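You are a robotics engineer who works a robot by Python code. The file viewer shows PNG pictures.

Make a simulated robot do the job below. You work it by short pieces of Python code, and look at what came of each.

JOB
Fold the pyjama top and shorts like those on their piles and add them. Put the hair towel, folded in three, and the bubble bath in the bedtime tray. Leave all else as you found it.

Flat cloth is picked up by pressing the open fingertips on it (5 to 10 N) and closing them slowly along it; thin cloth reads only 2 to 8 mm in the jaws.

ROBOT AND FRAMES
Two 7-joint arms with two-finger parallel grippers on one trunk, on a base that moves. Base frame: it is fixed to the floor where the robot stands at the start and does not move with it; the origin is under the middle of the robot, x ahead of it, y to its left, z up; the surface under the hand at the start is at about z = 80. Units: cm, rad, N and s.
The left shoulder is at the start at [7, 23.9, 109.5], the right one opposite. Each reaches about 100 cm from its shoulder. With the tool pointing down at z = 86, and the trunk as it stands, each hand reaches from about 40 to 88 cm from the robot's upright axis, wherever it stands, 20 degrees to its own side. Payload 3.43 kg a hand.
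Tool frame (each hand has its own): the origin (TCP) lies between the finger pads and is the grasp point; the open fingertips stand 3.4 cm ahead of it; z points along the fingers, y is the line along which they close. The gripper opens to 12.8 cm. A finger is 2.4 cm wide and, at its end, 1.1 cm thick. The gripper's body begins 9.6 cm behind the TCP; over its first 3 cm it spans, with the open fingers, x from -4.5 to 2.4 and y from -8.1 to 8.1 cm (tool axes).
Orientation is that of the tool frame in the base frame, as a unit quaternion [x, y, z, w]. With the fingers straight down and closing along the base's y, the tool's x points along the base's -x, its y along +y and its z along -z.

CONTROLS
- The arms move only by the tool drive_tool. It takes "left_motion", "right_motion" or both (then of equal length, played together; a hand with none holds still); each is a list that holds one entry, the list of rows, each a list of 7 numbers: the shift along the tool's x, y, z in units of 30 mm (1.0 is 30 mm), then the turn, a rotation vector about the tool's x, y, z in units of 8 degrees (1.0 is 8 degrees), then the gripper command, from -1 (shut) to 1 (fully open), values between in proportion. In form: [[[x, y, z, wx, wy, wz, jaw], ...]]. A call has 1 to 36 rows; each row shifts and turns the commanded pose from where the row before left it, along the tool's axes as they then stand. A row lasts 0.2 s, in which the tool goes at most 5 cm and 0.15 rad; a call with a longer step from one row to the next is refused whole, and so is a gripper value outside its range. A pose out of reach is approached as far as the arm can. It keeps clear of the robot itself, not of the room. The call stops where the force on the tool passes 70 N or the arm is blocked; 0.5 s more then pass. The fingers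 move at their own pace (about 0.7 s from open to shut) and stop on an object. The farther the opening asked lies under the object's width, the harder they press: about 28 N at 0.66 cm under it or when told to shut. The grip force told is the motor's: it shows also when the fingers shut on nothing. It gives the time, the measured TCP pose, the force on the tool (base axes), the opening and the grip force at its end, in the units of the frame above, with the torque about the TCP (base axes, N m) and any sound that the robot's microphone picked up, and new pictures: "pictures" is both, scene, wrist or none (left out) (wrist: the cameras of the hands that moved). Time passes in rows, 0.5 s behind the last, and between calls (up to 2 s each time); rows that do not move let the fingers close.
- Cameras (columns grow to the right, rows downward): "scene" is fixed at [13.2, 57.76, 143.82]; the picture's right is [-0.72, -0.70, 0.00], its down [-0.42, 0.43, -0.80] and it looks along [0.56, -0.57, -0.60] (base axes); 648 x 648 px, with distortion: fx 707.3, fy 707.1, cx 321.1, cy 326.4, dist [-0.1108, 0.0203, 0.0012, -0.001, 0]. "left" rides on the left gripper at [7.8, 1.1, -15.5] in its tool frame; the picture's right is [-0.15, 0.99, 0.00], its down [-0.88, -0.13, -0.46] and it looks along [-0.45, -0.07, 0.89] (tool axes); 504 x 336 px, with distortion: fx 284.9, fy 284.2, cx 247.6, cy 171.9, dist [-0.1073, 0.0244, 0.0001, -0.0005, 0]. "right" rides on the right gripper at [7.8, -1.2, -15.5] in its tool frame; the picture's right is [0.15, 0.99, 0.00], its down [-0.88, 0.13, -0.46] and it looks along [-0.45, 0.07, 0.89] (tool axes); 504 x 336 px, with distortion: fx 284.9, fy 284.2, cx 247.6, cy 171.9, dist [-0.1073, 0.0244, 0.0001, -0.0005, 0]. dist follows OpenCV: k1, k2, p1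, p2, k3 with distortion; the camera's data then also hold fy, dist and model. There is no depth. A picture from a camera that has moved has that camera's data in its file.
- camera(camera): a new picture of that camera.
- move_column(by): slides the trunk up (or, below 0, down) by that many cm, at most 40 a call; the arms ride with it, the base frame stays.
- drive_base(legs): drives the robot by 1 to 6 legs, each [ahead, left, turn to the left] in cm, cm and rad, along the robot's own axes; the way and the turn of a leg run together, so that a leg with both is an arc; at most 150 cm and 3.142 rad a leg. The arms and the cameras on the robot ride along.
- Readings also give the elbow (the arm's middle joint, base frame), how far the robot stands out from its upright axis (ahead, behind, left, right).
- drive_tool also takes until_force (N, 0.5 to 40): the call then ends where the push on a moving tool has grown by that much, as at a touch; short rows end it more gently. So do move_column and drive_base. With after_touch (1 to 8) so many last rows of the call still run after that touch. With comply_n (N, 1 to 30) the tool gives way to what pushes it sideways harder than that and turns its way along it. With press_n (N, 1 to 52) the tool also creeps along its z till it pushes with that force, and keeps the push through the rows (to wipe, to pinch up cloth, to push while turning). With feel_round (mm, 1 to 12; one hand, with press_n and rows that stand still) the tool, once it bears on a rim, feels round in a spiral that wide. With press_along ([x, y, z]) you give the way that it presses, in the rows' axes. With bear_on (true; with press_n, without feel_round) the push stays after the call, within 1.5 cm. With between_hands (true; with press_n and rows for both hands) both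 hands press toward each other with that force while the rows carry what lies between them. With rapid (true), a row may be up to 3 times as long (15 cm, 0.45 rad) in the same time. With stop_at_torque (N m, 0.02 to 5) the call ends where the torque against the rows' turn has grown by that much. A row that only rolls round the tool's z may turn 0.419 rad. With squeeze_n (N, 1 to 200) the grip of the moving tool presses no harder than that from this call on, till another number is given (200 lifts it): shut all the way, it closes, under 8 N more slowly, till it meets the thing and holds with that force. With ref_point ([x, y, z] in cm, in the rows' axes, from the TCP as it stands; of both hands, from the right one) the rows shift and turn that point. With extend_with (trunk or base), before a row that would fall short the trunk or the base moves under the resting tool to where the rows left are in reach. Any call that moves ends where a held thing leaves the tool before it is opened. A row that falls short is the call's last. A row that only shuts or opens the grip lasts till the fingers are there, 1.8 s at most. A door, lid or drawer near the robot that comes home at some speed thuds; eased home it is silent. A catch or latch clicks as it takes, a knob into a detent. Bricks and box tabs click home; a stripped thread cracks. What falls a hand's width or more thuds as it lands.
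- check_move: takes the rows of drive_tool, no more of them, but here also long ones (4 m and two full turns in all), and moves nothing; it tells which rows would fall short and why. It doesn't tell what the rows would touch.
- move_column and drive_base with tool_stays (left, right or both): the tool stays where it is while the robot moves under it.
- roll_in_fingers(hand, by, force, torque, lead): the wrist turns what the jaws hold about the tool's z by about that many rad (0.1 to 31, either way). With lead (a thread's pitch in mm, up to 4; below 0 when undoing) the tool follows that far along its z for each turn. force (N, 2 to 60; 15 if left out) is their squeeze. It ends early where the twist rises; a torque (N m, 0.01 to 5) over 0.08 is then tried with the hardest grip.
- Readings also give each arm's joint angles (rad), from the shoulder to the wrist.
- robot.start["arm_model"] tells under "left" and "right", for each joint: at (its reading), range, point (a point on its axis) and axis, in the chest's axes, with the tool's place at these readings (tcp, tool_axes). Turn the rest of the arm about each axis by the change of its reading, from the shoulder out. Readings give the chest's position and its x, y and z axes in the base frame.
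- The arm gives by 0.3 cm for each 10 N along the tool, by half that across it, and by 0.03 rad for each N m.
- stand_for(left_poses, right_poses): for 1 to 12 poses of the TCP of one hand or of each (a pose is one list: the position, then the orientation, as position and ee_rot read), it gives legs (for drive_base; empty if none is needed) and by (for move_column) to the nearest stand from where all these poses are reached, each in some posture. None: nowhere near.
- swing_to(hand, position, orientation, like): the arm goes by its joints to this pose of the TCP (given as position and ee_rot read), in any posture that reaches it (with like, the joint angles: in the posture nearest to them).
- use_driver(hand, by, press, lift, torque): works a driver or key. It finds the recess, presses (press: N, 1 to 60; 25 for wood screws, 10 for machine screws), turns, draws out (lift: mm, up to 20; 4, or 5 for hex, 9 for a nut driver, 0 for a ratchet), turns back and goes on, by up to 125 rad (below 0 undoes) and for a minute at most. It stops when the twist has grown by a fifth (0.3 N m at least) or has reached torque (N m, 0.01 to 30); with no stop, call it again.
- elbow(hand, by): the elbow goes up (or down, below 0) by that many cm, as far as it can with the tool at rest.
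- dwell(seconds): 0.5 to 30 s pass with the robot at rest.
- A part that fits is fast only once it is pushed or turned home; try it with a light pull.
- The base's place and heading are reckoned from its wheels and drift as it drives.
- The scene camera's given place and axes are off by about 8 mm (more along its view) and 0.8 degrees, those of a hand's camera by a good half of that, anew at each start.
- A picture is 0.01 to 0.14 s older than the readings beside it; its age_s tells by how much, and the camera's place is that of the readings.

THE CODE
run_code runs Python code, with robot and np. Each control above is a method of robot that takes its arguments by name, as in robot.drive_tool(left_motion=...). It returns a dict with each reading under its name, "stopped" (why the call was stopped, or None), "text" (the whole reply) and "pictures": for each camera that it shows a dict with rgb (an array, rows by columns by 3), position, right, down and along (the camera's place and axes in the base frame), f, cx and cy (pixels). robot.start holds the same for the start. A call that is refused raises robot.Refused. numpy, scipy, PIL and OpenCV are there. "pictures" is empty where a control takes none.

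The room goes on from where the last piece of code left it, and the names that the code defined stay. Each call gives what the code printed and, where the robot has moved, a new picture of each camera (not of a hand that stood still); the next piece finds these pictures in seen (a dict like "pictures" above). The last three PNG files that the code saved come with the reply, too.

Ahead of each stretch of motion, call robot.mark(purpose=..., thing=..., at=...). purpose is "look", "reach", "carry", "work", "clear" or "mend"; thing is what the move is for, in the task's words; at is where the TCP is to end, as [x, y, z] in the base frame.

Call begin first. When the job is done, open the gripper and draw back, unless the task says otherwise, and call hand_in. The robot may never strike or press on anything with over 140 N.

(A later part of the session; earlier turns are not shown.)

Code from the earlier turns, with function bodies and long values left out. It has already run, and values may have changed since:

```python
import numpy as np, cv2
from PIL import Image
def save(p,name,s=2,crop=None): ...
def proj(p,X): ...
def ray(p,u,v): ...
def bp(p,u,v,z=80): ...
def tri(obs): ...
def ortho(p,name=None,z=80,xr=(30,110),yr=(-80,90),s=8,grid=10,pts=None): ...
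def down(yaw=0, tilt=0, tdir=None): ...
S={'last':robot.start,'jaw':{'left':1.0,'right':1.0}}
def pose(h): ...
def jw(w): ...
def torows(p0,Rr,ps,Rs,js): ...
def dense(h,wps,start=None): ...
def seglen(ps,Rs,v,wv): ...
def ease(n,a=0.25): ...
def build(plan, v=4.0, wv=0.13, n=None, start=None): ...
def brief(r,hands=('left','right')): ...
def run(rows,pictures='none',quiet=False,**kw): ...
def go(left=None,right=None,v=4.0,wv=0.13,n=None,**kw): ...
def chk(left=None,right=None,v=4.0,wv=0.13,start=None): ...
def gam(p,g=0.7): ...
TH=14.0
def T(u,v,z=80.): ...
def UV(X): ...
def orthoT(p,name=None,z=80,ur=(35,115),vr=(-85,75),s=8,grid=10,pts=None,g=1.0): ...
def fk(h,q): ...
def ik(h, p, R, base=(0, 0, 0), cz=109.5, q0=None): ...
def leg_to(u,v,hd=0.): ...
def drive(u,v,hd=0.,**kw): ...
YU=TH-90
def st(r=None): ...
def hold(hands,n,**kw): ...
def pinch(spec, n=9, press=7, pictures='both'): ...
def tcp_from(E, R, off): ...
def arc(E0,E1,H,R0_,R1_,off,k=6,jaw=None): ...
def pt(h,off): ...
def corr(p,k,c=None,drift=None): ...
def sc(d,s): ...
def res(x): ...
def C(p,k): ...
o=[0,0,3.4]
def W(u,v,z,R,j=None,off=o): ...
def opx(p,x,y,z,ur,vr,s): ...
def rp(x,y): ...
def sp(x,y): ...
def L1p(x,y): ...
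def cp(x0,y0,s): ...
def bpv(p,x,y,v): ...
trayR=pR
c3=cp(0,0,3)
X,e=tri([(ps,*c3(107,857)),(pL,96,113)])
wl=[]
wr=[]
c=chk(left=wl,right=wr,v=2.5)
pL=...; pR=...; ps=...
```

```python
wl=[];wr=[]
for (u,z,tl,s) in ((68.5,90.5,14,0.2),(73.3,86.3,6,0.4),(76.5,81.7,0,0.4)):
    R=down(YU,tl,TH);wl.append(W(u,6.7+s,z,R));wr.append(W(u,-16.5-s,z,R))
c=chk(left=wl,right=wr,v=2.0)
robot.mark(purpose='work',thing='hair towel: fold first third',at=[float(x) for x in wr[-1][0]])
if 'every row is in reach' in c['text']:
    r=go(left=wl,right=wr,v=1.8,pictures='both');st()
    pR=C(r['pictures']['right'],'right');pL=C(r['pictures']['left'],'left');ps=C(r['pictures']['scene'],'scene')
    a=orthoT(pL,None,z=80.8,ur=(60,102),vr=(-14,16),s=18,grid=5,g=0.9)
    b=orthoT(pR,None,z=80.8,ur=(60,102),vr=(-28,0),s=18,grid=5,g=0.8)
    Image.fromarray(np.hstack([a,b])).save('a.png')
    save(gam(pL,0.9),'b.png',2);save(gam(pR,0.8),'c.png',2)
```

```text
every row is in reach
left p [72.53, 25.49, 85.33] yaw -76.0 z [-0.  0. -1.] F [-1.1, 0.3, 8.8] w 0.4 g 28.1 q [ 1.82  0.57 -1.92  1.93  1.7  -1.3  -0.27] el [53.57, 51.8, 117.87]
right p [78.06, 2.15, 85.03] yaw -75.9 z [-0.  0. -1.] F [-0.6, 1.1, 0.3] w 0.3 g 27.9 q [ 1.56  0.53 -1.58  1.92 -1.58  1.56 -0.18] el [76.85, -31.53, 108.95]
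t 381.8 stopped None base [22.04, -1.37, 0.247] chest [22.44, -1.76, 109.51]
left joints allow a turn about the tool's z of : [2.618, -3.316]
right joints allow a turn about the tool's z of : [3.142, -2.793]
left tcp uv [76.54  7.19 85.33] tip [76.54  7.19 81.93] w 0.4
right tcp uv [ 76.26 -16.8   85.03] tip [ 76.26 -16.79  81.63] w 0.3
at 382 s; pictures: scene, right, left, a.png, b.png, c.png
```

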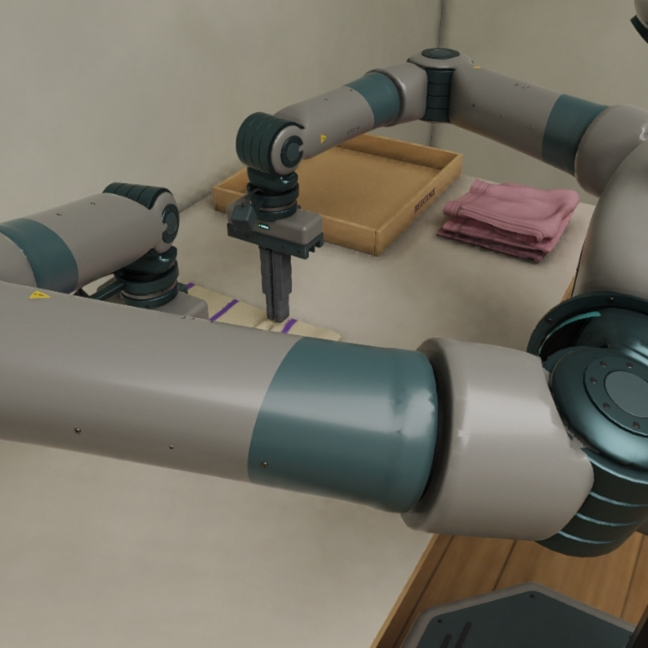

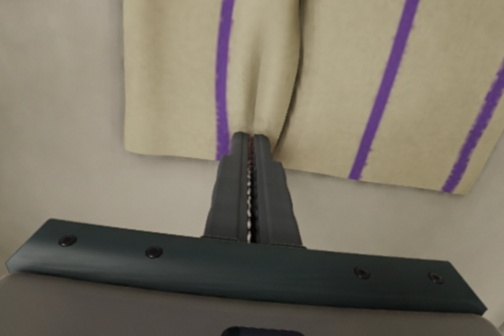

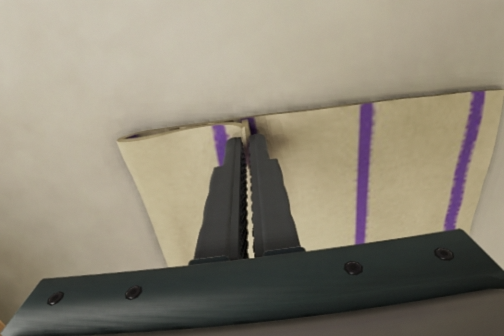

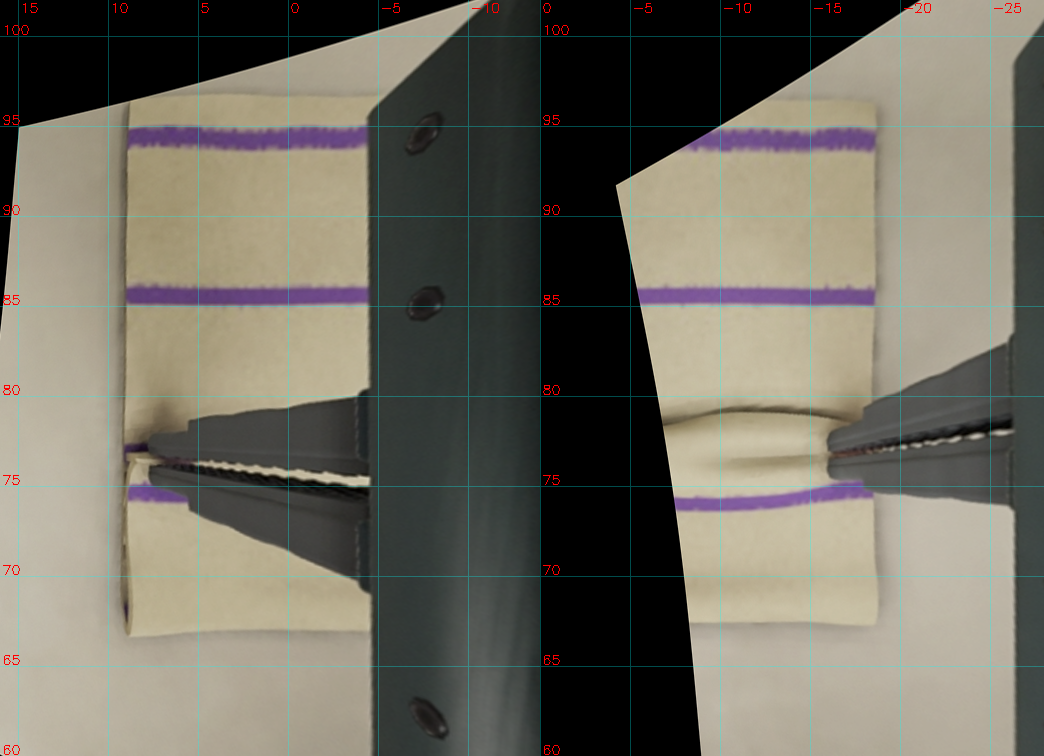

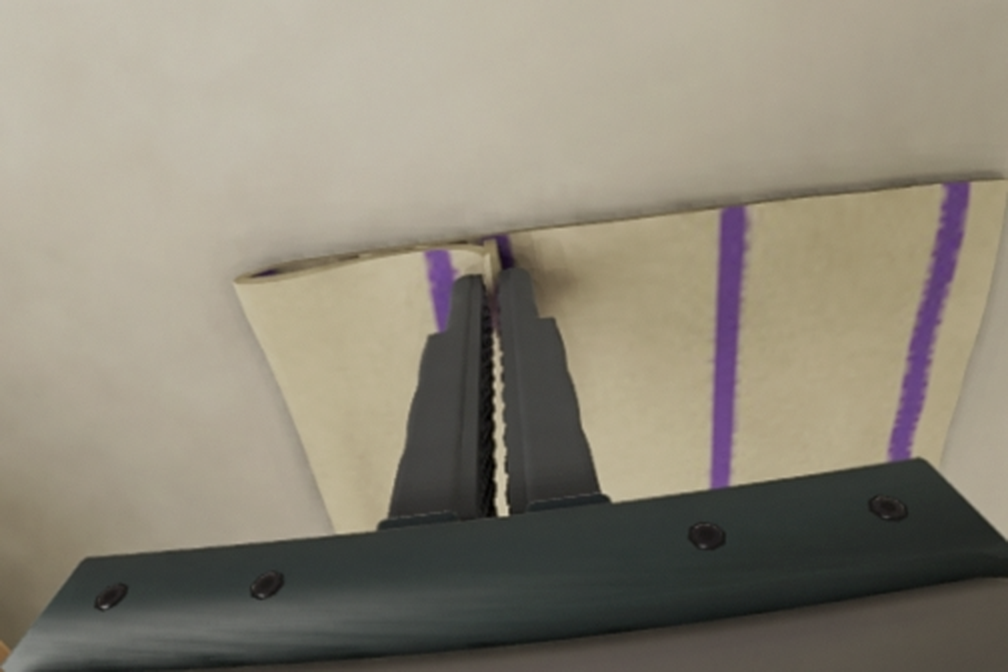

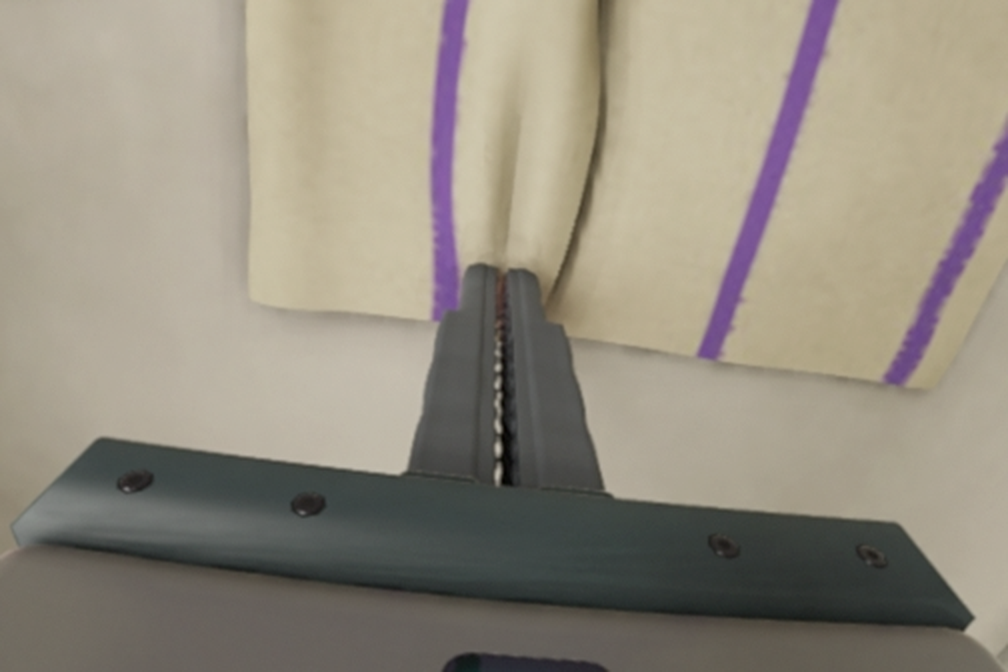

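```python
R=down(YU)
robot.mark(purpose='clear',thing='hair towel, first third',at=[float(x) for x in T(78,-16.8,88)])
go(left=[W(76.6,7.1,83.6,R)],right=[W(76.6,-16.8,83.6,R)],n=3,quiet=True)
go(left=[W(77.9,7.1,84.2,R,jw(3.5))],right=[W(77.9,-16.8,84.2,R,jw(3.5))],n=4,quiet=True)
robot.mark(purpose='reach',thing='hair towel, far corners',at=[float(x) for x in T(93.6,-17,84)])
wl=[W(79.5,7.1,88,R),W(87,7.1,90,R)];wr=[W(79.5,-16.8,88,R),W(87,-16.8,90,R)]
r=go(left=wl,right=wr,v=3,pictures='both');st()
pR=C(r['pictures']['right'],'right');pL=C(r['pictures']['left'],'left');ps=C(r['pictures']['scene'],'scene')
a=orthoT(pL,None,z=80.6,ur=(60,102),vr=(-14,16),s=18,grid=5,g=0.9)
b=orthoT(pR,None,z=80.6,ur=(60,102),vr=(-28,0),s=18,grid=5,g=0.8)
Image.fromarray(np.hstack([a,b])).save('a.png')
save(gam(pL,0.9),'b.png',2);save(gam(pR,0.8),'c.png',2)
```

```text
left p [82.69, 27.95, 93.39] yaw -76.2 z [-0.  0. -1.] F [-0.5, -0.6, 0.2] w 3.52 g 0.0 q [ 1.87  0.47 -1.84  1.53  1.84 -1.46 -0.57] el [55.86, 48.33, 120.43]
right p [88.53, 4.83, 93.52] yaw -75.9 z [-0.  0. -1.] F [1.3, 0.0, 0.1] w 3.49 g 0.1 q [ 1.67  0.42 -1.51  1.51 -1.49  1.67 -0.47] el [77.32, -27.51, 113.77]
t 385.8 stopped None base [22.04, -1.37, 0.247] chest [22.51, -1.73, 109.42]
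left joints allow a turn about the tool's z of : [2.443, -3.84]
right joints allow a turn about the tool's z of : [3.491, -2.443]
left tcp uv [87.    7.12 93.39] tip [86.99  7.12 89.99] w 3.52
right tcp uv [ 87.07 -16.73  93.52] tip [ 87.07 -16.72  90.12] w 3.49
at 386 s; pictures: scene, right, left, a.png, b.png, c.png
```

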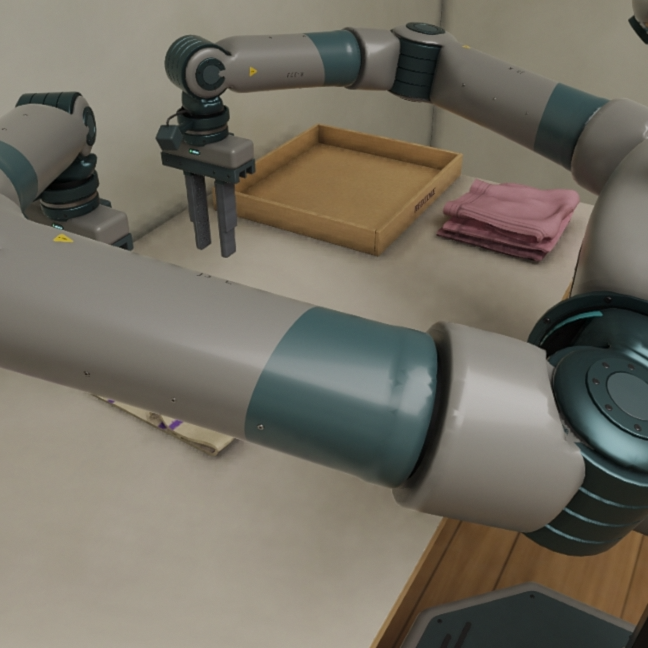

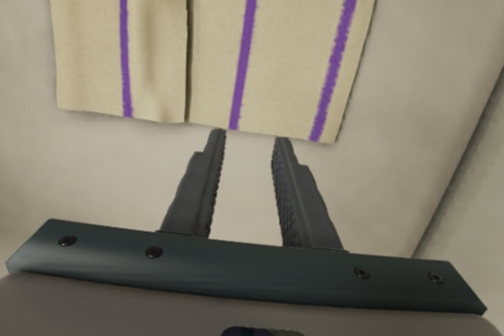

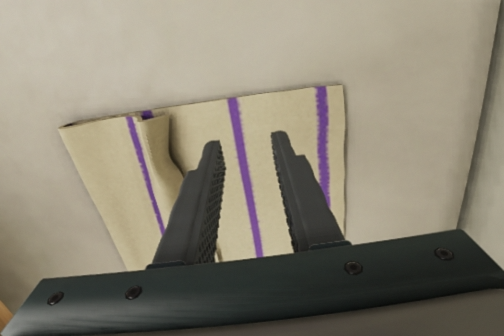

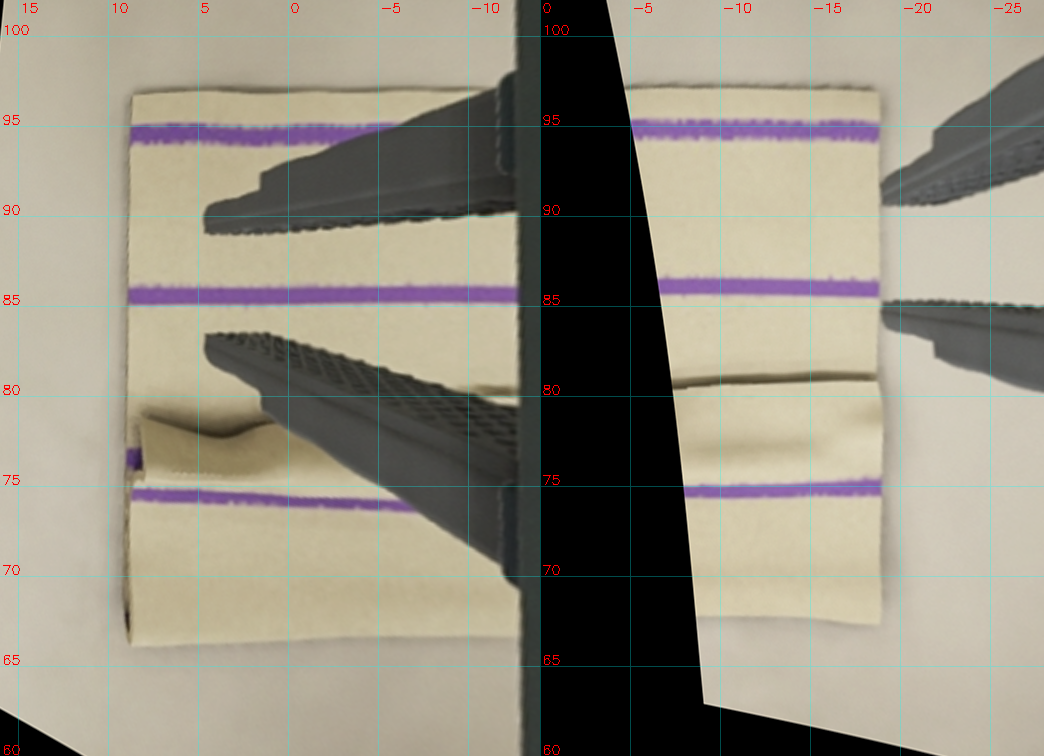

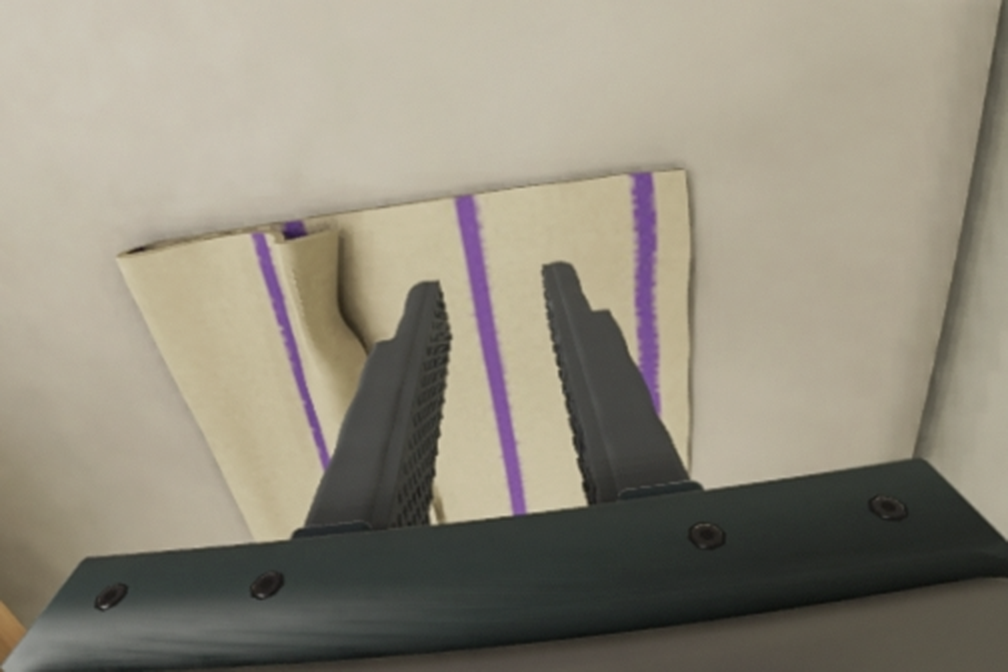

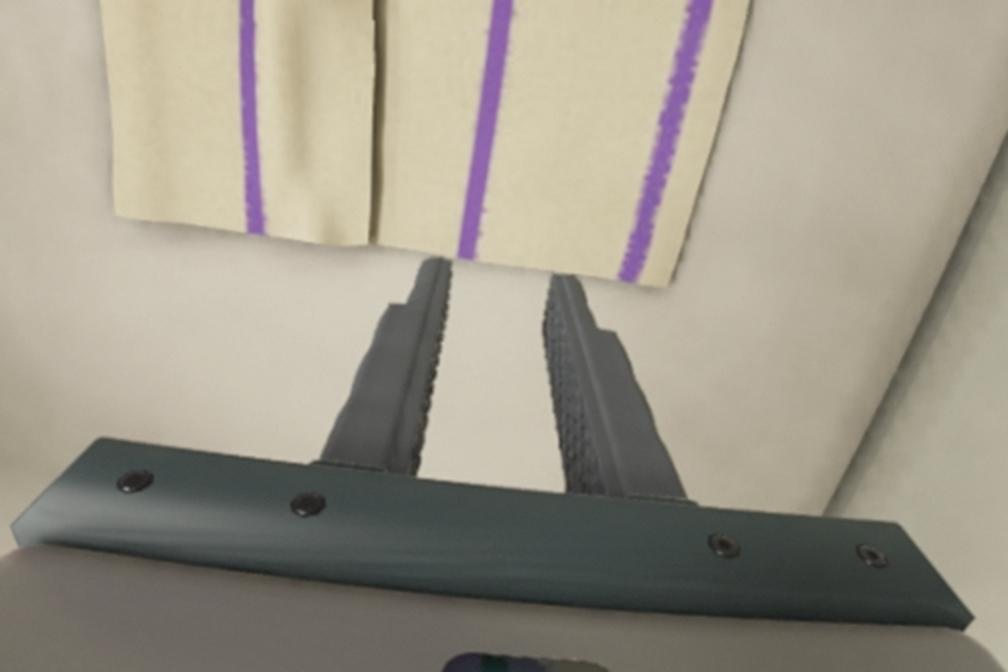

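```python
save(gam(pL,0.9),'a.png',9,(100,95,220,200))
save(gam(ps,0.8),'b.png',8,(120,395,250,470))
```

```text
at 386 s; pictures: a.png, b.png
```

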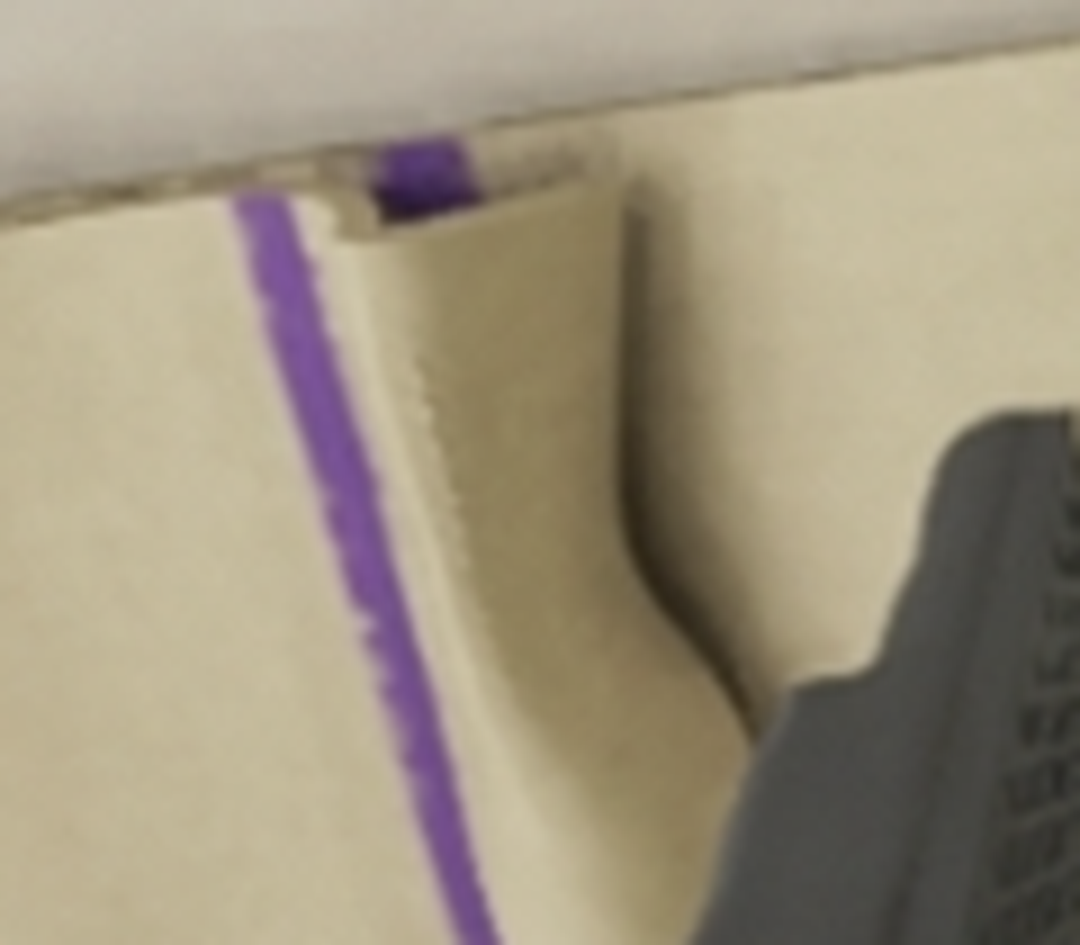

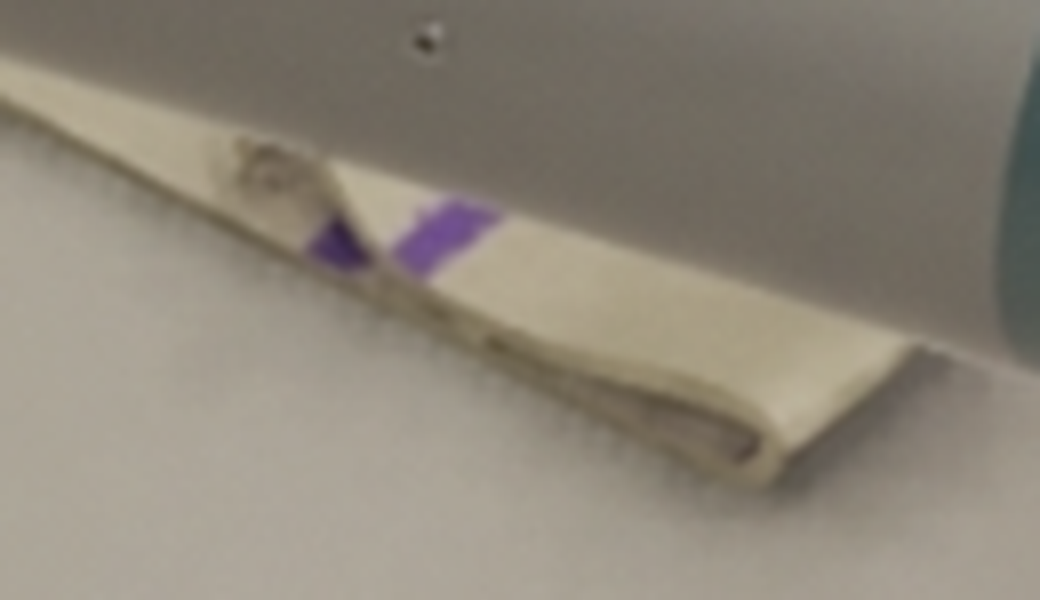

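```python
R=down(YU)
wl=[W(92.6,6.9,86,R),W(93.4,6.9,80.8,R)];wr=[W(92.6,-16.9,86,R),W(93.5,-16.9,80.8,R)]
r=go(left=wl,right=wr,v=2.5,pictures='wrist');st()
save(gam(r['pictures']['left'],0.9),'b.png',2);save(gam(r['pictures']['right'],0.8),'c.png',2)
```

```text
left p [88.9, 29.3, 84.17] yaw -75.6 z [ 0. -0. -1.] F [-0.2, -0.5, 0.8] w 3.52 g 0.0 q [ 1.72  0.37 -1.89  1.26  1.78 -1.36 -0.72] el [59.23, 45.23, 114.21]
right p [94.88, 5.95, 84.02] yaw -75.9 z [ 0.  0. -1.] F [0.3, -0.4, -0.4] w 3.49 g 0.0 q [ 1.55  0.34 -1.57  1.24 -1.6   1.56 -0.66] el [77.63, -23.74, 108.61]
t 388.4 stopped None base [22.04, -1.37, 0.247] chest [22.55, -1.72, 109.43]
left joints allow a turn about the tool's z of : [2.269, -3.84]
right joints allow a turn about the tool's z of : [3.665, -2.269]
left tcp uv [93.35  6.92 84.17] tip [93.35  6.91 80.77] w 3.52
right tcp uv [ 93.5  -17.18  84.02] tip [ 93.51 -17.17  80.62] w 3.49
at 388 s; pictures: scene, right, left, b.png, c.png
```

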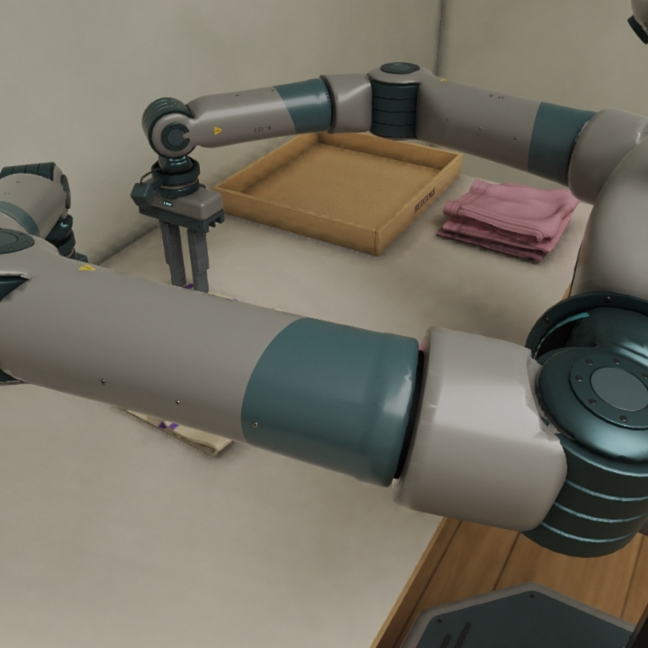

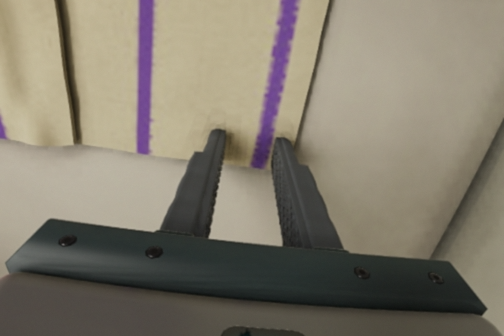

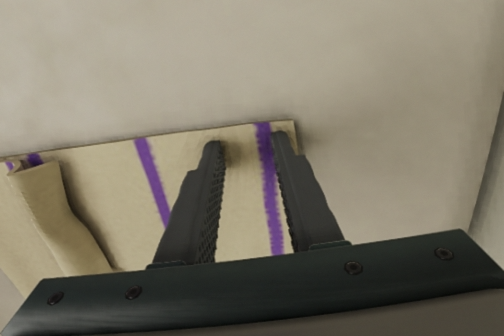

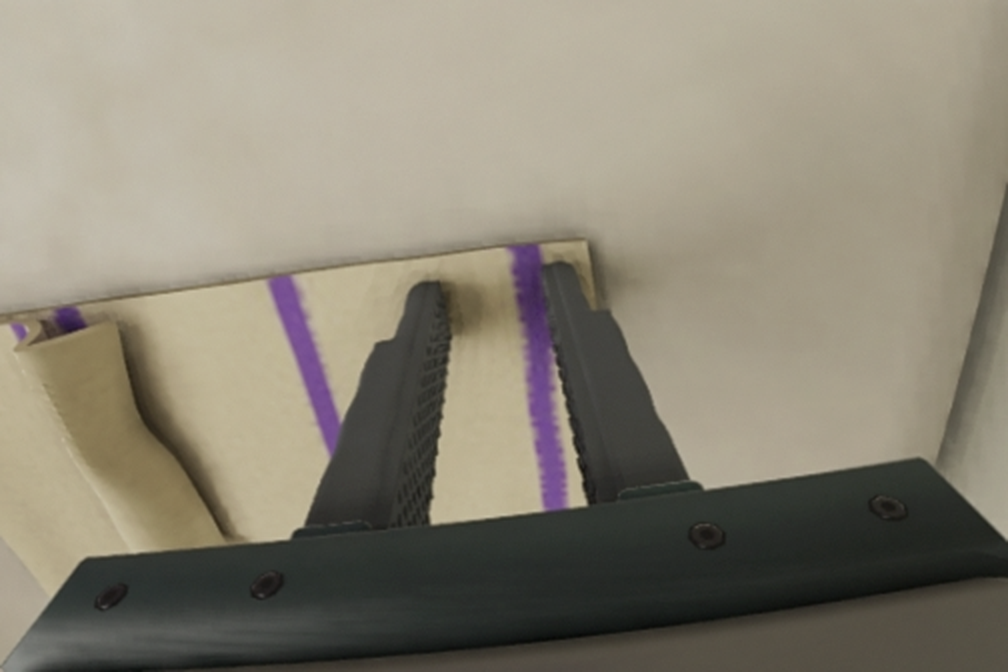

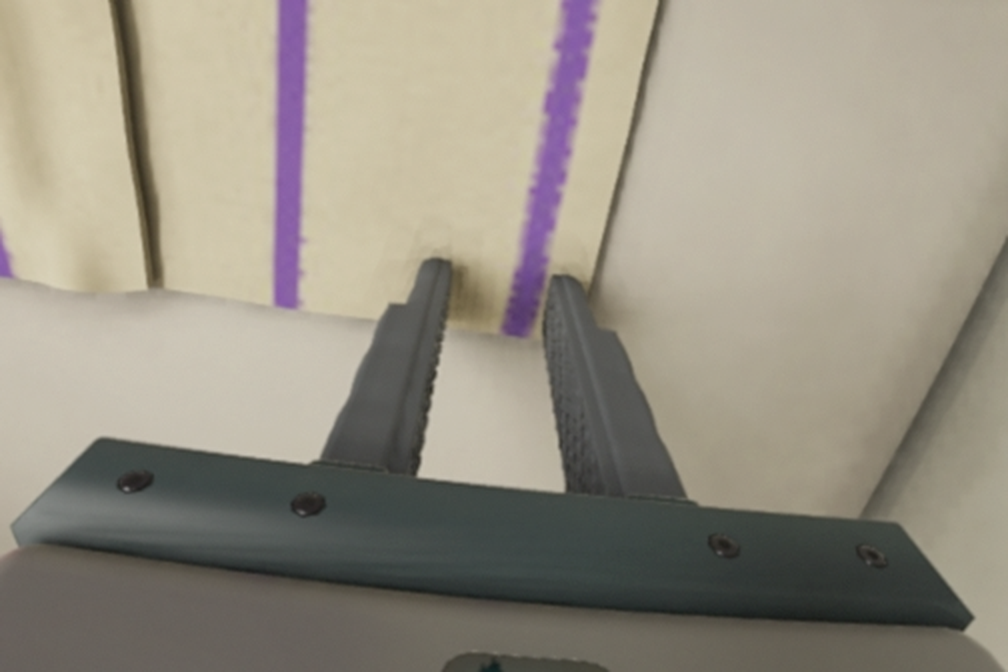

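```python
robot.mark(purpose='work',thing='hair towel: pinch far corners',at=[float(x) for x in T(92,-17.1,83.7)])
r=hold(['left','right'],5,press_n=6,quiet=True)
r=pinch({'left':-1,'right':-1},n=8,press=6,pictures='none')
if min(r['left_width'],r['right_width'])>0.15:
    EL0=pt('left',o);ER0=pt('right',o)
    for tl in (38,34,30,25):
        RE=down(YU,tl,TH)
        wl=arc(EL0,T(73.0,6.9,82.8),8.0,down(YU),RE,o,k=8);wr=arc(ER0,T(73.6,-17.1,82.8),8.0,down(YU),RE,o,k=8)
        c=chk(left=wl,right=wr,v=2.2)
        if 'every row is in reach' in c['text']: break
    print(tl)
    robot.mark(purpose='work',thing='hair towel: fold last third',at=[float(x) for x in wr[-1][0]])
    if 'every row is in reach' in c['text']:
        r=go(left=wl,right=wr,v=2.2,pictures='both');st()
        pR=C(r['pictures']['right'],'right');pL=C(r['pictures']['left'],'left');ps=C(r['pictures']['scene'],'scene')
        a=orthoT(pL,None,z=81.2,ur=(60,92),vr=(-14,16),s=18,grid=5,g=0.9)
        b=orthoT(pR,None,z=81.2,ur=(60,92),vr=(-28,0),s=18,grid=5,g=0.8)
        Image.fromarray(np.hstack([a,b])).save('a.png')
        save(gam(pL,0.9),'b.png',2);save(gam(pR,0.8),'c.png',2)
```

```text
left p [87.5, 29.0, 83.66] yaw -75.6 z [ 0. -0. -1.] F [1.1, -0.4, 5.9] w 0.33 g 27.9 q [ 1.72  0.39 -1.89  1.33  1.76 -1.35 -0.67] el [58.87, 46.23, 114.4]
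right p [93.54, 5.8, 83.99] yaw -76.0 z [ 0. -0. -1.] F [0.9, 1.3, 6.4] w 0.45 g 28.2 q [ 1.54  0.36 -1.57  1.3  -1.6   1.55 -0.61] el [77.63, -24.46, 108.27]
t 391.8 stopped None base [22.04, -1.37, 0.247] chest [22.53, -1.76, 109.46]
left_mean force : [1.71, -0.7, 5.77]
right_mean force : [1.4, 1.09, 5.86]
left joints allow a turn about the tool's z of : [2.269, -3.84]
right joints allow a turn about the tool's z of : [3.665, -2.269]
left tcp uv [91.92  6.97 83.66] tip [91.92  6.97 80.26] w 0.33
right tcp uv [ 92.16 -17.    83.99] tip [ 92.17 -17.01  80.59] w 0.45
left hand would fall short: row 15 (row 15: joint 4 at its end (1 is at the shoulder); short by 0.8 cm and 0.017 rad; the last pose is in reach with the trunk moved by 5.0 cm; with extend_with the robot looks for a place from which the rows are in reach)
every row is in reach
34
left p [67.16, 23.6, 85.46] yaw -76.0 z [ 0.54  0.13 -0.83] F [0.0, -1.1, 1.4] w 0.3 g 27.8 q [ 1.82  0.56 -2.02  2.5   0.88 -1.45  0.47] el [53.91, 51.75, 117.52]
right p [73.41, 0.59, 85.16] yaw -76.1 z [ 0.54  0.14 -0.83] F [-0.2, 1.2, 1.0] w 0.45 g 28.2 q [ 1.55  0.53 -1.71  2.45 -2.26  1.7   0.35] el [76.96, -32.06, 108.14]
t 395.6 stopped None base [22.04, -1.37, 0.247] chest [22.47, -1.77, 109.43]
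left joints allow a turn about the tool's z of : [3.84, -2.967]
right joints allow a turn about the tool's z of : [2.967, -4.014]
left tcp uv [70.87  6.65 85.46] tip [72.76  6.64 82.63] w 0.3
right tcp uv [ 71.37 -17.19  85.16] tip [ 73.27 -17.18  82.34] w 0.45
at 396 s; pictures: scene, right, left, a.png, b.png, c.png
```

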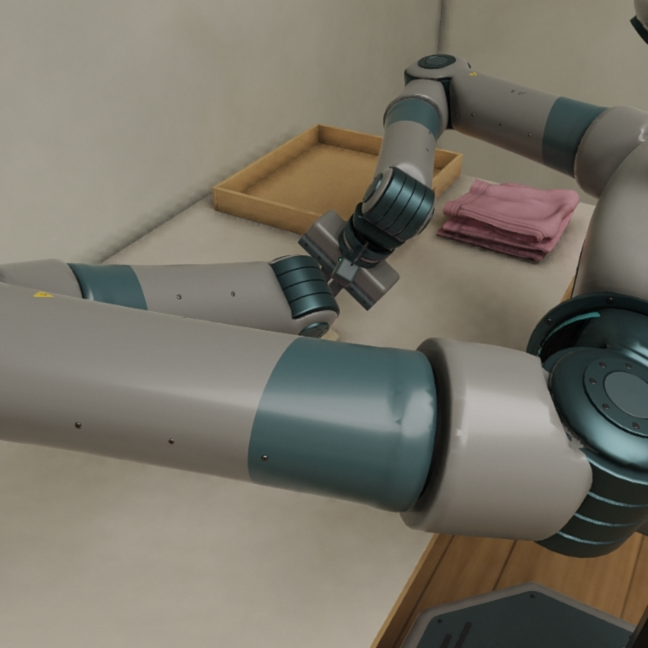

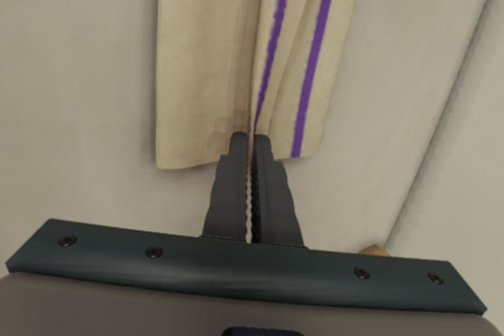

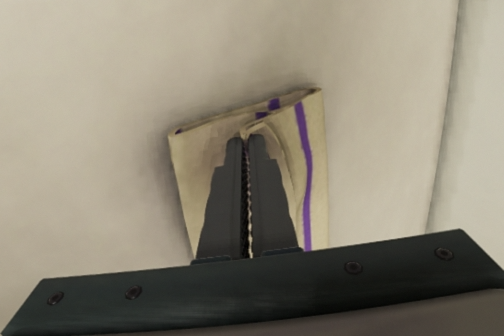

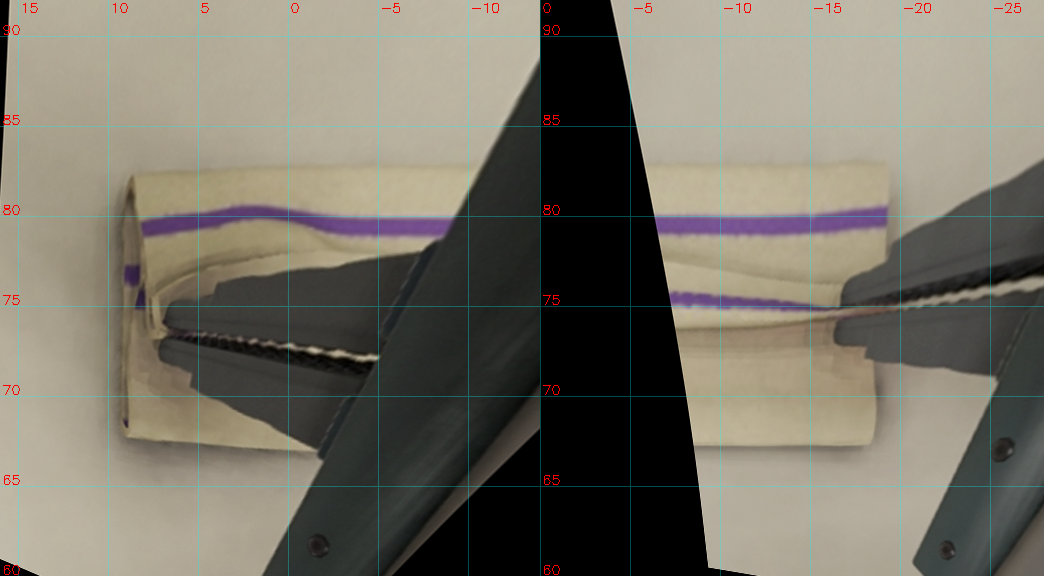

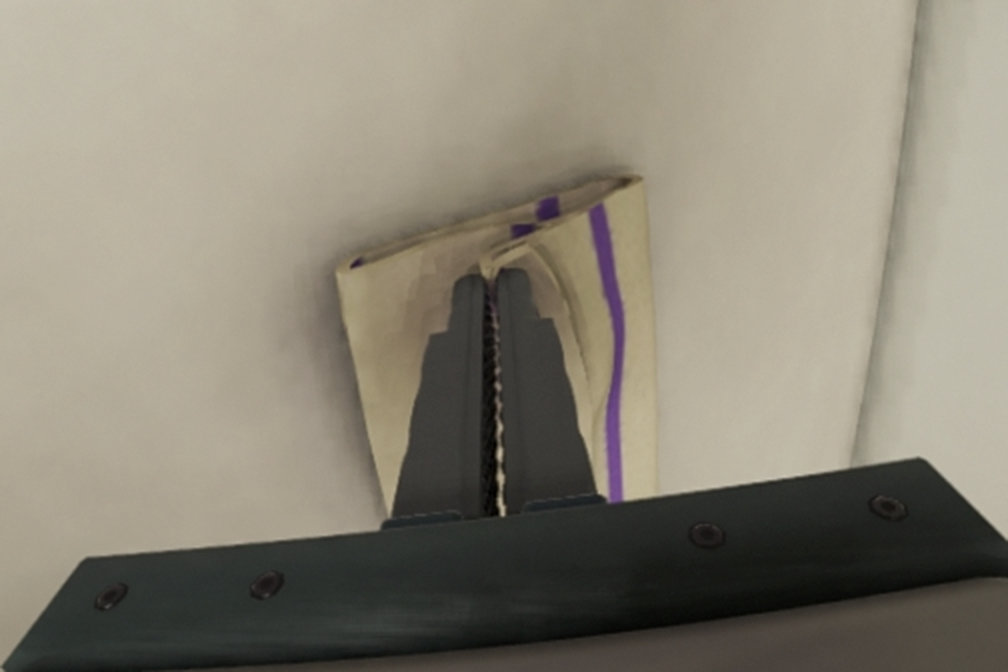

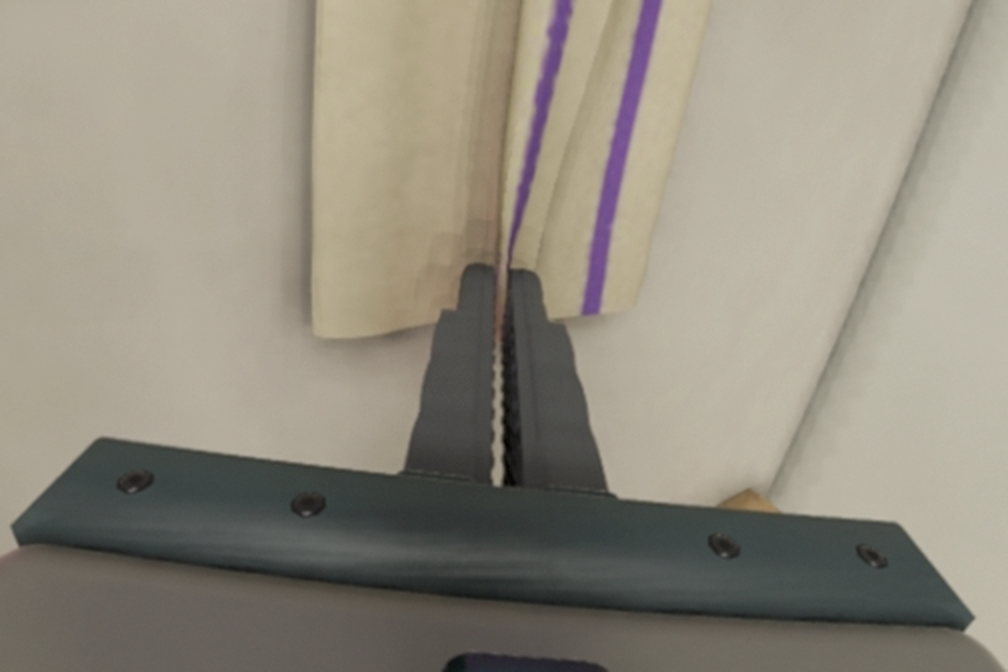

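```python
robot.mark(purpose='clear',thing='hair towel, last third',at=[float(x) for x in T(71,-17,93)])
o2=np.array([0,-4.05,3.4]);o1=np.array([0,-0.75,3.4])
fl=UV(pt('left',o1));fr=UV(pt('right',o1));print(fl,fr)
def pth(f): return [W(f[0],f[1],f[2]+0.2,down(YU,33,TH),jw(7),o2)],[W(f[0]-3.5,f[1],f[2]+1.0,down(YU,23,TH),jw(7),o2),W(f[0]-5,f[1],f[2]+4,down(YU,12,TH),jw(7),o2),W(72,f[1],92,down(YU),jw(5))]
l1,l2=pth(fl);r1,r2=pth(fr)
c=chk(left=l1+l2,right=r1+r2,v=2)
if 'every row is in reach' in c['text']:
    go(left=l1,right=r1,n=4,quiet=True)
    r=go(left=l2,right=r2,v=2,pictures='both');st()
    pR=C(r['pictures']['right'],'right');pL=C(r['pictures']['left'],'left');ps=C(r['pictures']['scene'],'scene')
    a=orthoT(pL,None,z=81.4,ur=(60,92),vr=(-20,14),s=18,grid=5,g=0.9)
    b=orthoT(pR,None,z=81.4,ur=(60,92),vr=(-28,0),s=18,grid=5,g=0.8)
    Image.fromarray(np.hstack([a,b])).save('a.png')
    save(gam(pL,0.9),'b.png',2);save(gam(pR,0.8),'c.png',2)
```

```text
[72.13  6.64 82.21] [ 72.65 -17.18  81.92]
every row is in reach
left p [68.36, 23.89, 95.33] yaw -75.9 z [-0.01  0.   -1.  ] F [-0.5, -0.1, -0.2] w 4.98 g 0.0 q [ 2.    0.6  -1.85  2.05  1.87 -1.39 -0.2 ] el [50.61, 52.38, 124.28]
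right p [74.39, 0.86, 95.49] yaw -76.2 z [ 0.  0. -1.] F [0.1, 0.9, -0.9] w 5.06 g 0.1 q [ 1.71  0.55 -1.47  2.02 -1.39  1.67 -0.07] el [76.2, -32.87, 115.39]
t 400.2 stopped None base [22.04, -1.37, 0.247] chest [22.52, -1.75, 109.51]
left joints allow a turn about the tool's z of : [2.793, -3.491]
right joints allow a turn about the tool's z of : [3.142, -2.967]
left tcp uv [72.11  6.64 95.33] tip [72.09  6.66 91.93] w 4.98
right tcp uv [ 72.39 -17.16  95.49] tip [ 72.39 -17.15  92.09] w 5.06
at 400 s; pictures: scene, right, left, a.png, b.png, c.png
```

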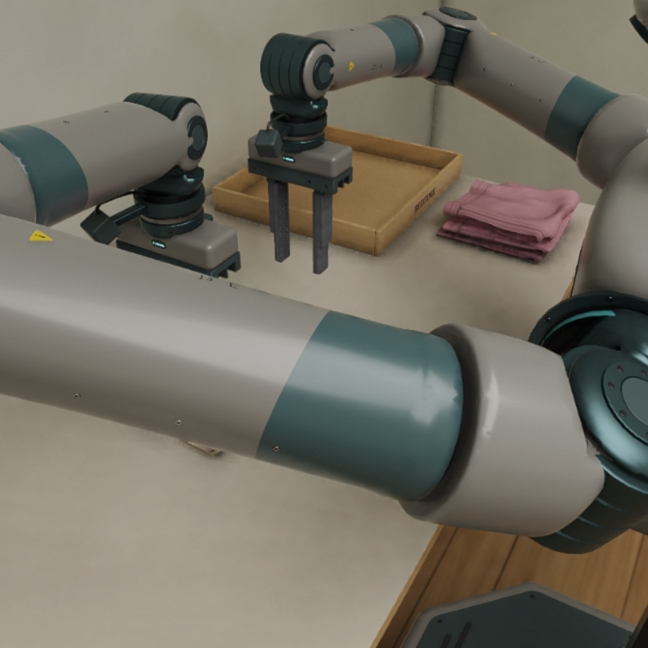

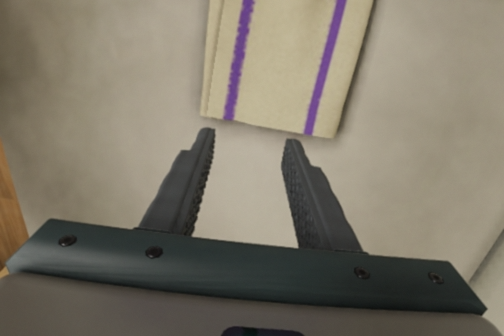

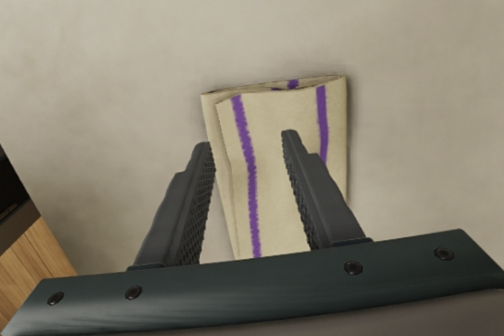

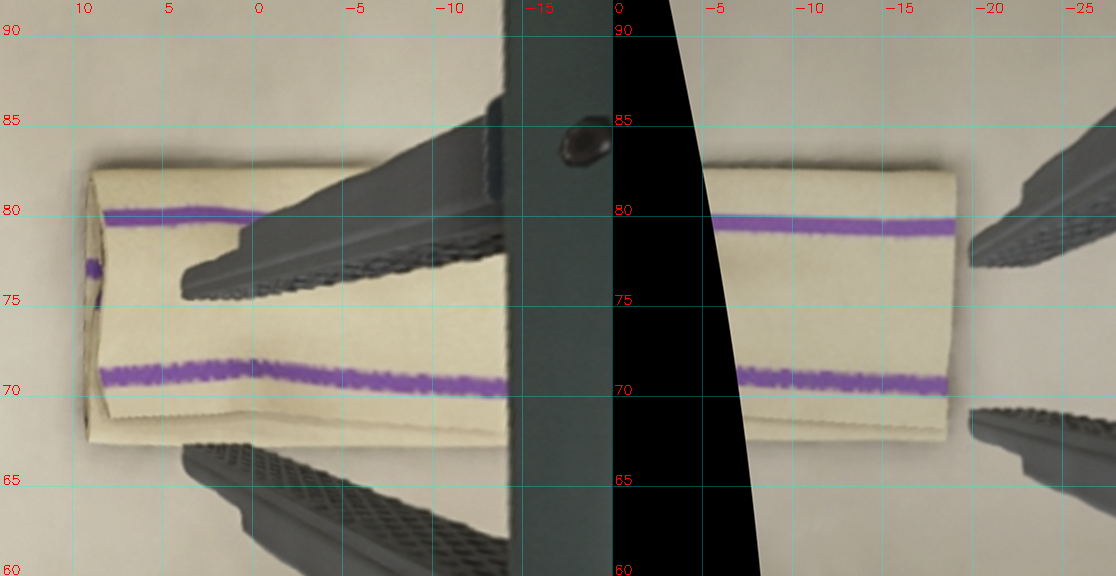

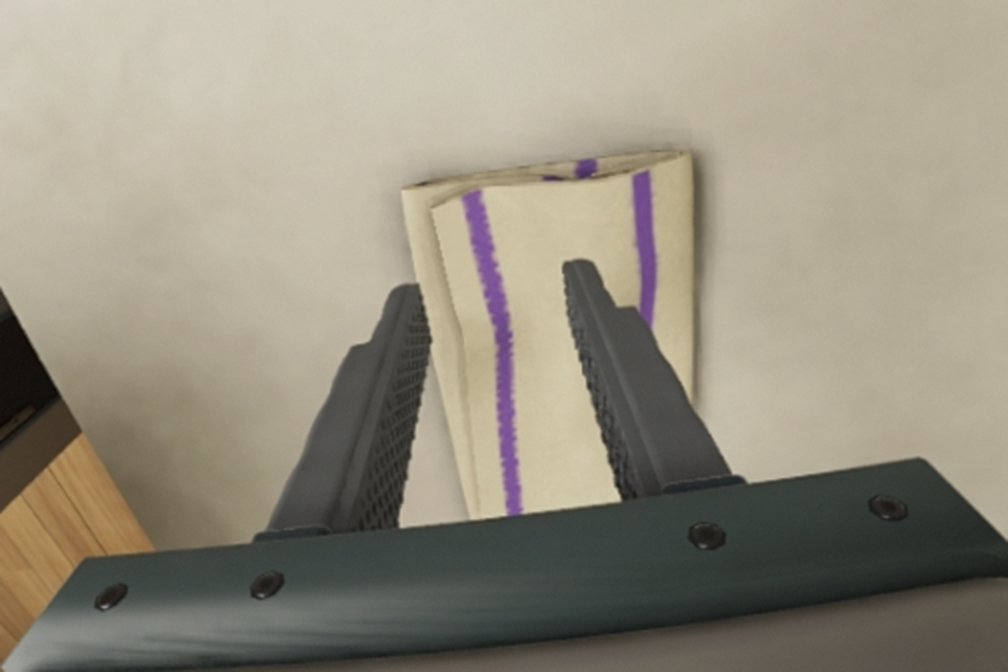

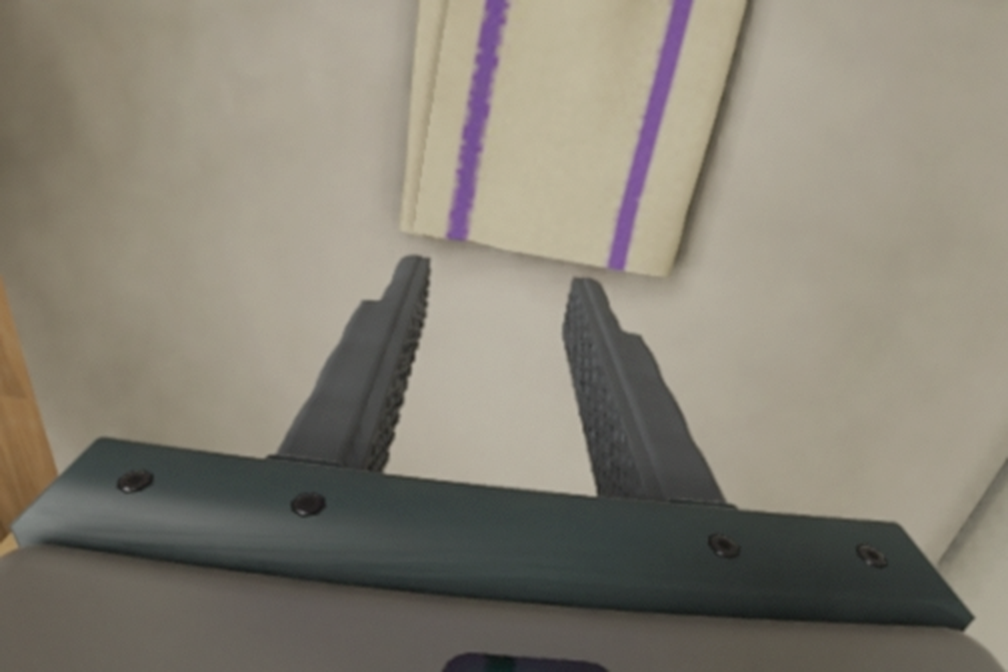

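```python
print('leg foot',UV(bp(ps,519,487,0)))
print('leg foot (right cam)',UV(bp(trayR,196/2.5,315/2.5,0)))
qL=S['last']['left_joint angles'];qR=S['last']['right_joint angles']
for base in ((21,-38,0),(21,-43,0),(18,-45,0)):
    print(base)
    for h,q0,v in (('left',qL,-52),('right',qR,-73)):
        out=[]
        for u,z,tl in ((104,92,30),(101,86,28),(96,82,20),(96,82,10)):
            R=down(YU,tl,TH);e,q=ik(h,W(u,v,z,R)[0],R,base=base,q0=q0);out.append((e,float(q[1]),float(q[3])))
        print('  ',h,out)
R=down(YU)
robot.mark(purpose='reach',thing='folded hair towel, near edge',at=[float(x) for x in T(72.7,-15.5,84.5)])
wl=[W(72.9,5.5,86,R,jw(4.4)),W(72.9,5.5,81.7,R,jw(4.4))];wr=[W(72.5,-15.5,86,R,jw(4.4)),W(72.5,-15.5,81.7,R,jw(4.4))]
r=go(left=wl,right=wr,v=2.5,pictures='wrist');st()
save(gam(r['pictures']['left'],0.9),'b.png',2);save(gam(r['pictures']['right'],0.8),'c.png',2)
```

```text
leg foot [ 44.64 -78.77   0.  ]
leg foot (right cam) [  -9.39 -105.02   -0.  ]
(21, -38, 0)
   left [(0.0, -0.22, 0.78), (0.0, -0.17, 0.94), (0.0, -0.15, 1.03), (0.0, -0.24, 0.73)]
   right [(0.0, 0.76, 1.36), (0.0, 0.81, 1.47), (0.0, 0.85, 1.54), (0.0, 0.75, 1.34)]
(21, -43, 0)
   left [(0.0, -0.08, 0.97), (0.0, -0.05, 1.1), (0.0, -0.01, 1.18), (0.0, -0.09, 0.93)]
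   right [(0.0, 0.7, 1.39), (0.0, 0.74, 1.5), (0.0, 0.77, 1.57), (0.0, 0.69, 1.37)]
(18, -45, 0)
   left [(0.0, -0.1, 0.83), (0.0, -0.05, 0.99), (0.0, -0.01, 1.08), (0.0, -0.11, 0.79)]
   right [(0.0, 0.6, 1.26), (0.0, 0.66, 1.38), (0.0, 0.69, 1.45), (0.0, 0.59, 1.23)]
left p [69.44, 22.94, 85.13] yaw -76.0 z [ 0.  0. -1.] F [0.3, -0.3, 0.0] w 4.37 g 0.1 q [ 1.84  0.55 -1.94  2.05  1.68 -1.27 -0.14] el [53.98, 51.17, 118.37]
right p [73.83, 2.16, 84.95] yaw -75.8 z [-0.  0. -1.] F [0.8, 0.3, 0.4] w 4.45 g 0.1 q [ 1.56  0.52 -1.58  2.04 -1.59  1.56 -0.04] el [76.76, -31.58, 109.0]
t 402.2 stopped None base [22.04, -1.37, 0.247] chest [22.53, -1.75, 109.44]
left joints allow a turn about the tool's z of : [2.793, -3.142]
right joints allow a turn about the tool's z of : [2.967, -2.793]
left tcp uv [72.93  5.46 85.13] tip [72.93  5.46 81.73] w 4.37
right tcp uv [ 72.16 -15.77  84.95] tip [ 72.16 -15.76  81.55] w 4.45
at 402 s; pictures: scene, right, left, b.png, c.png
```

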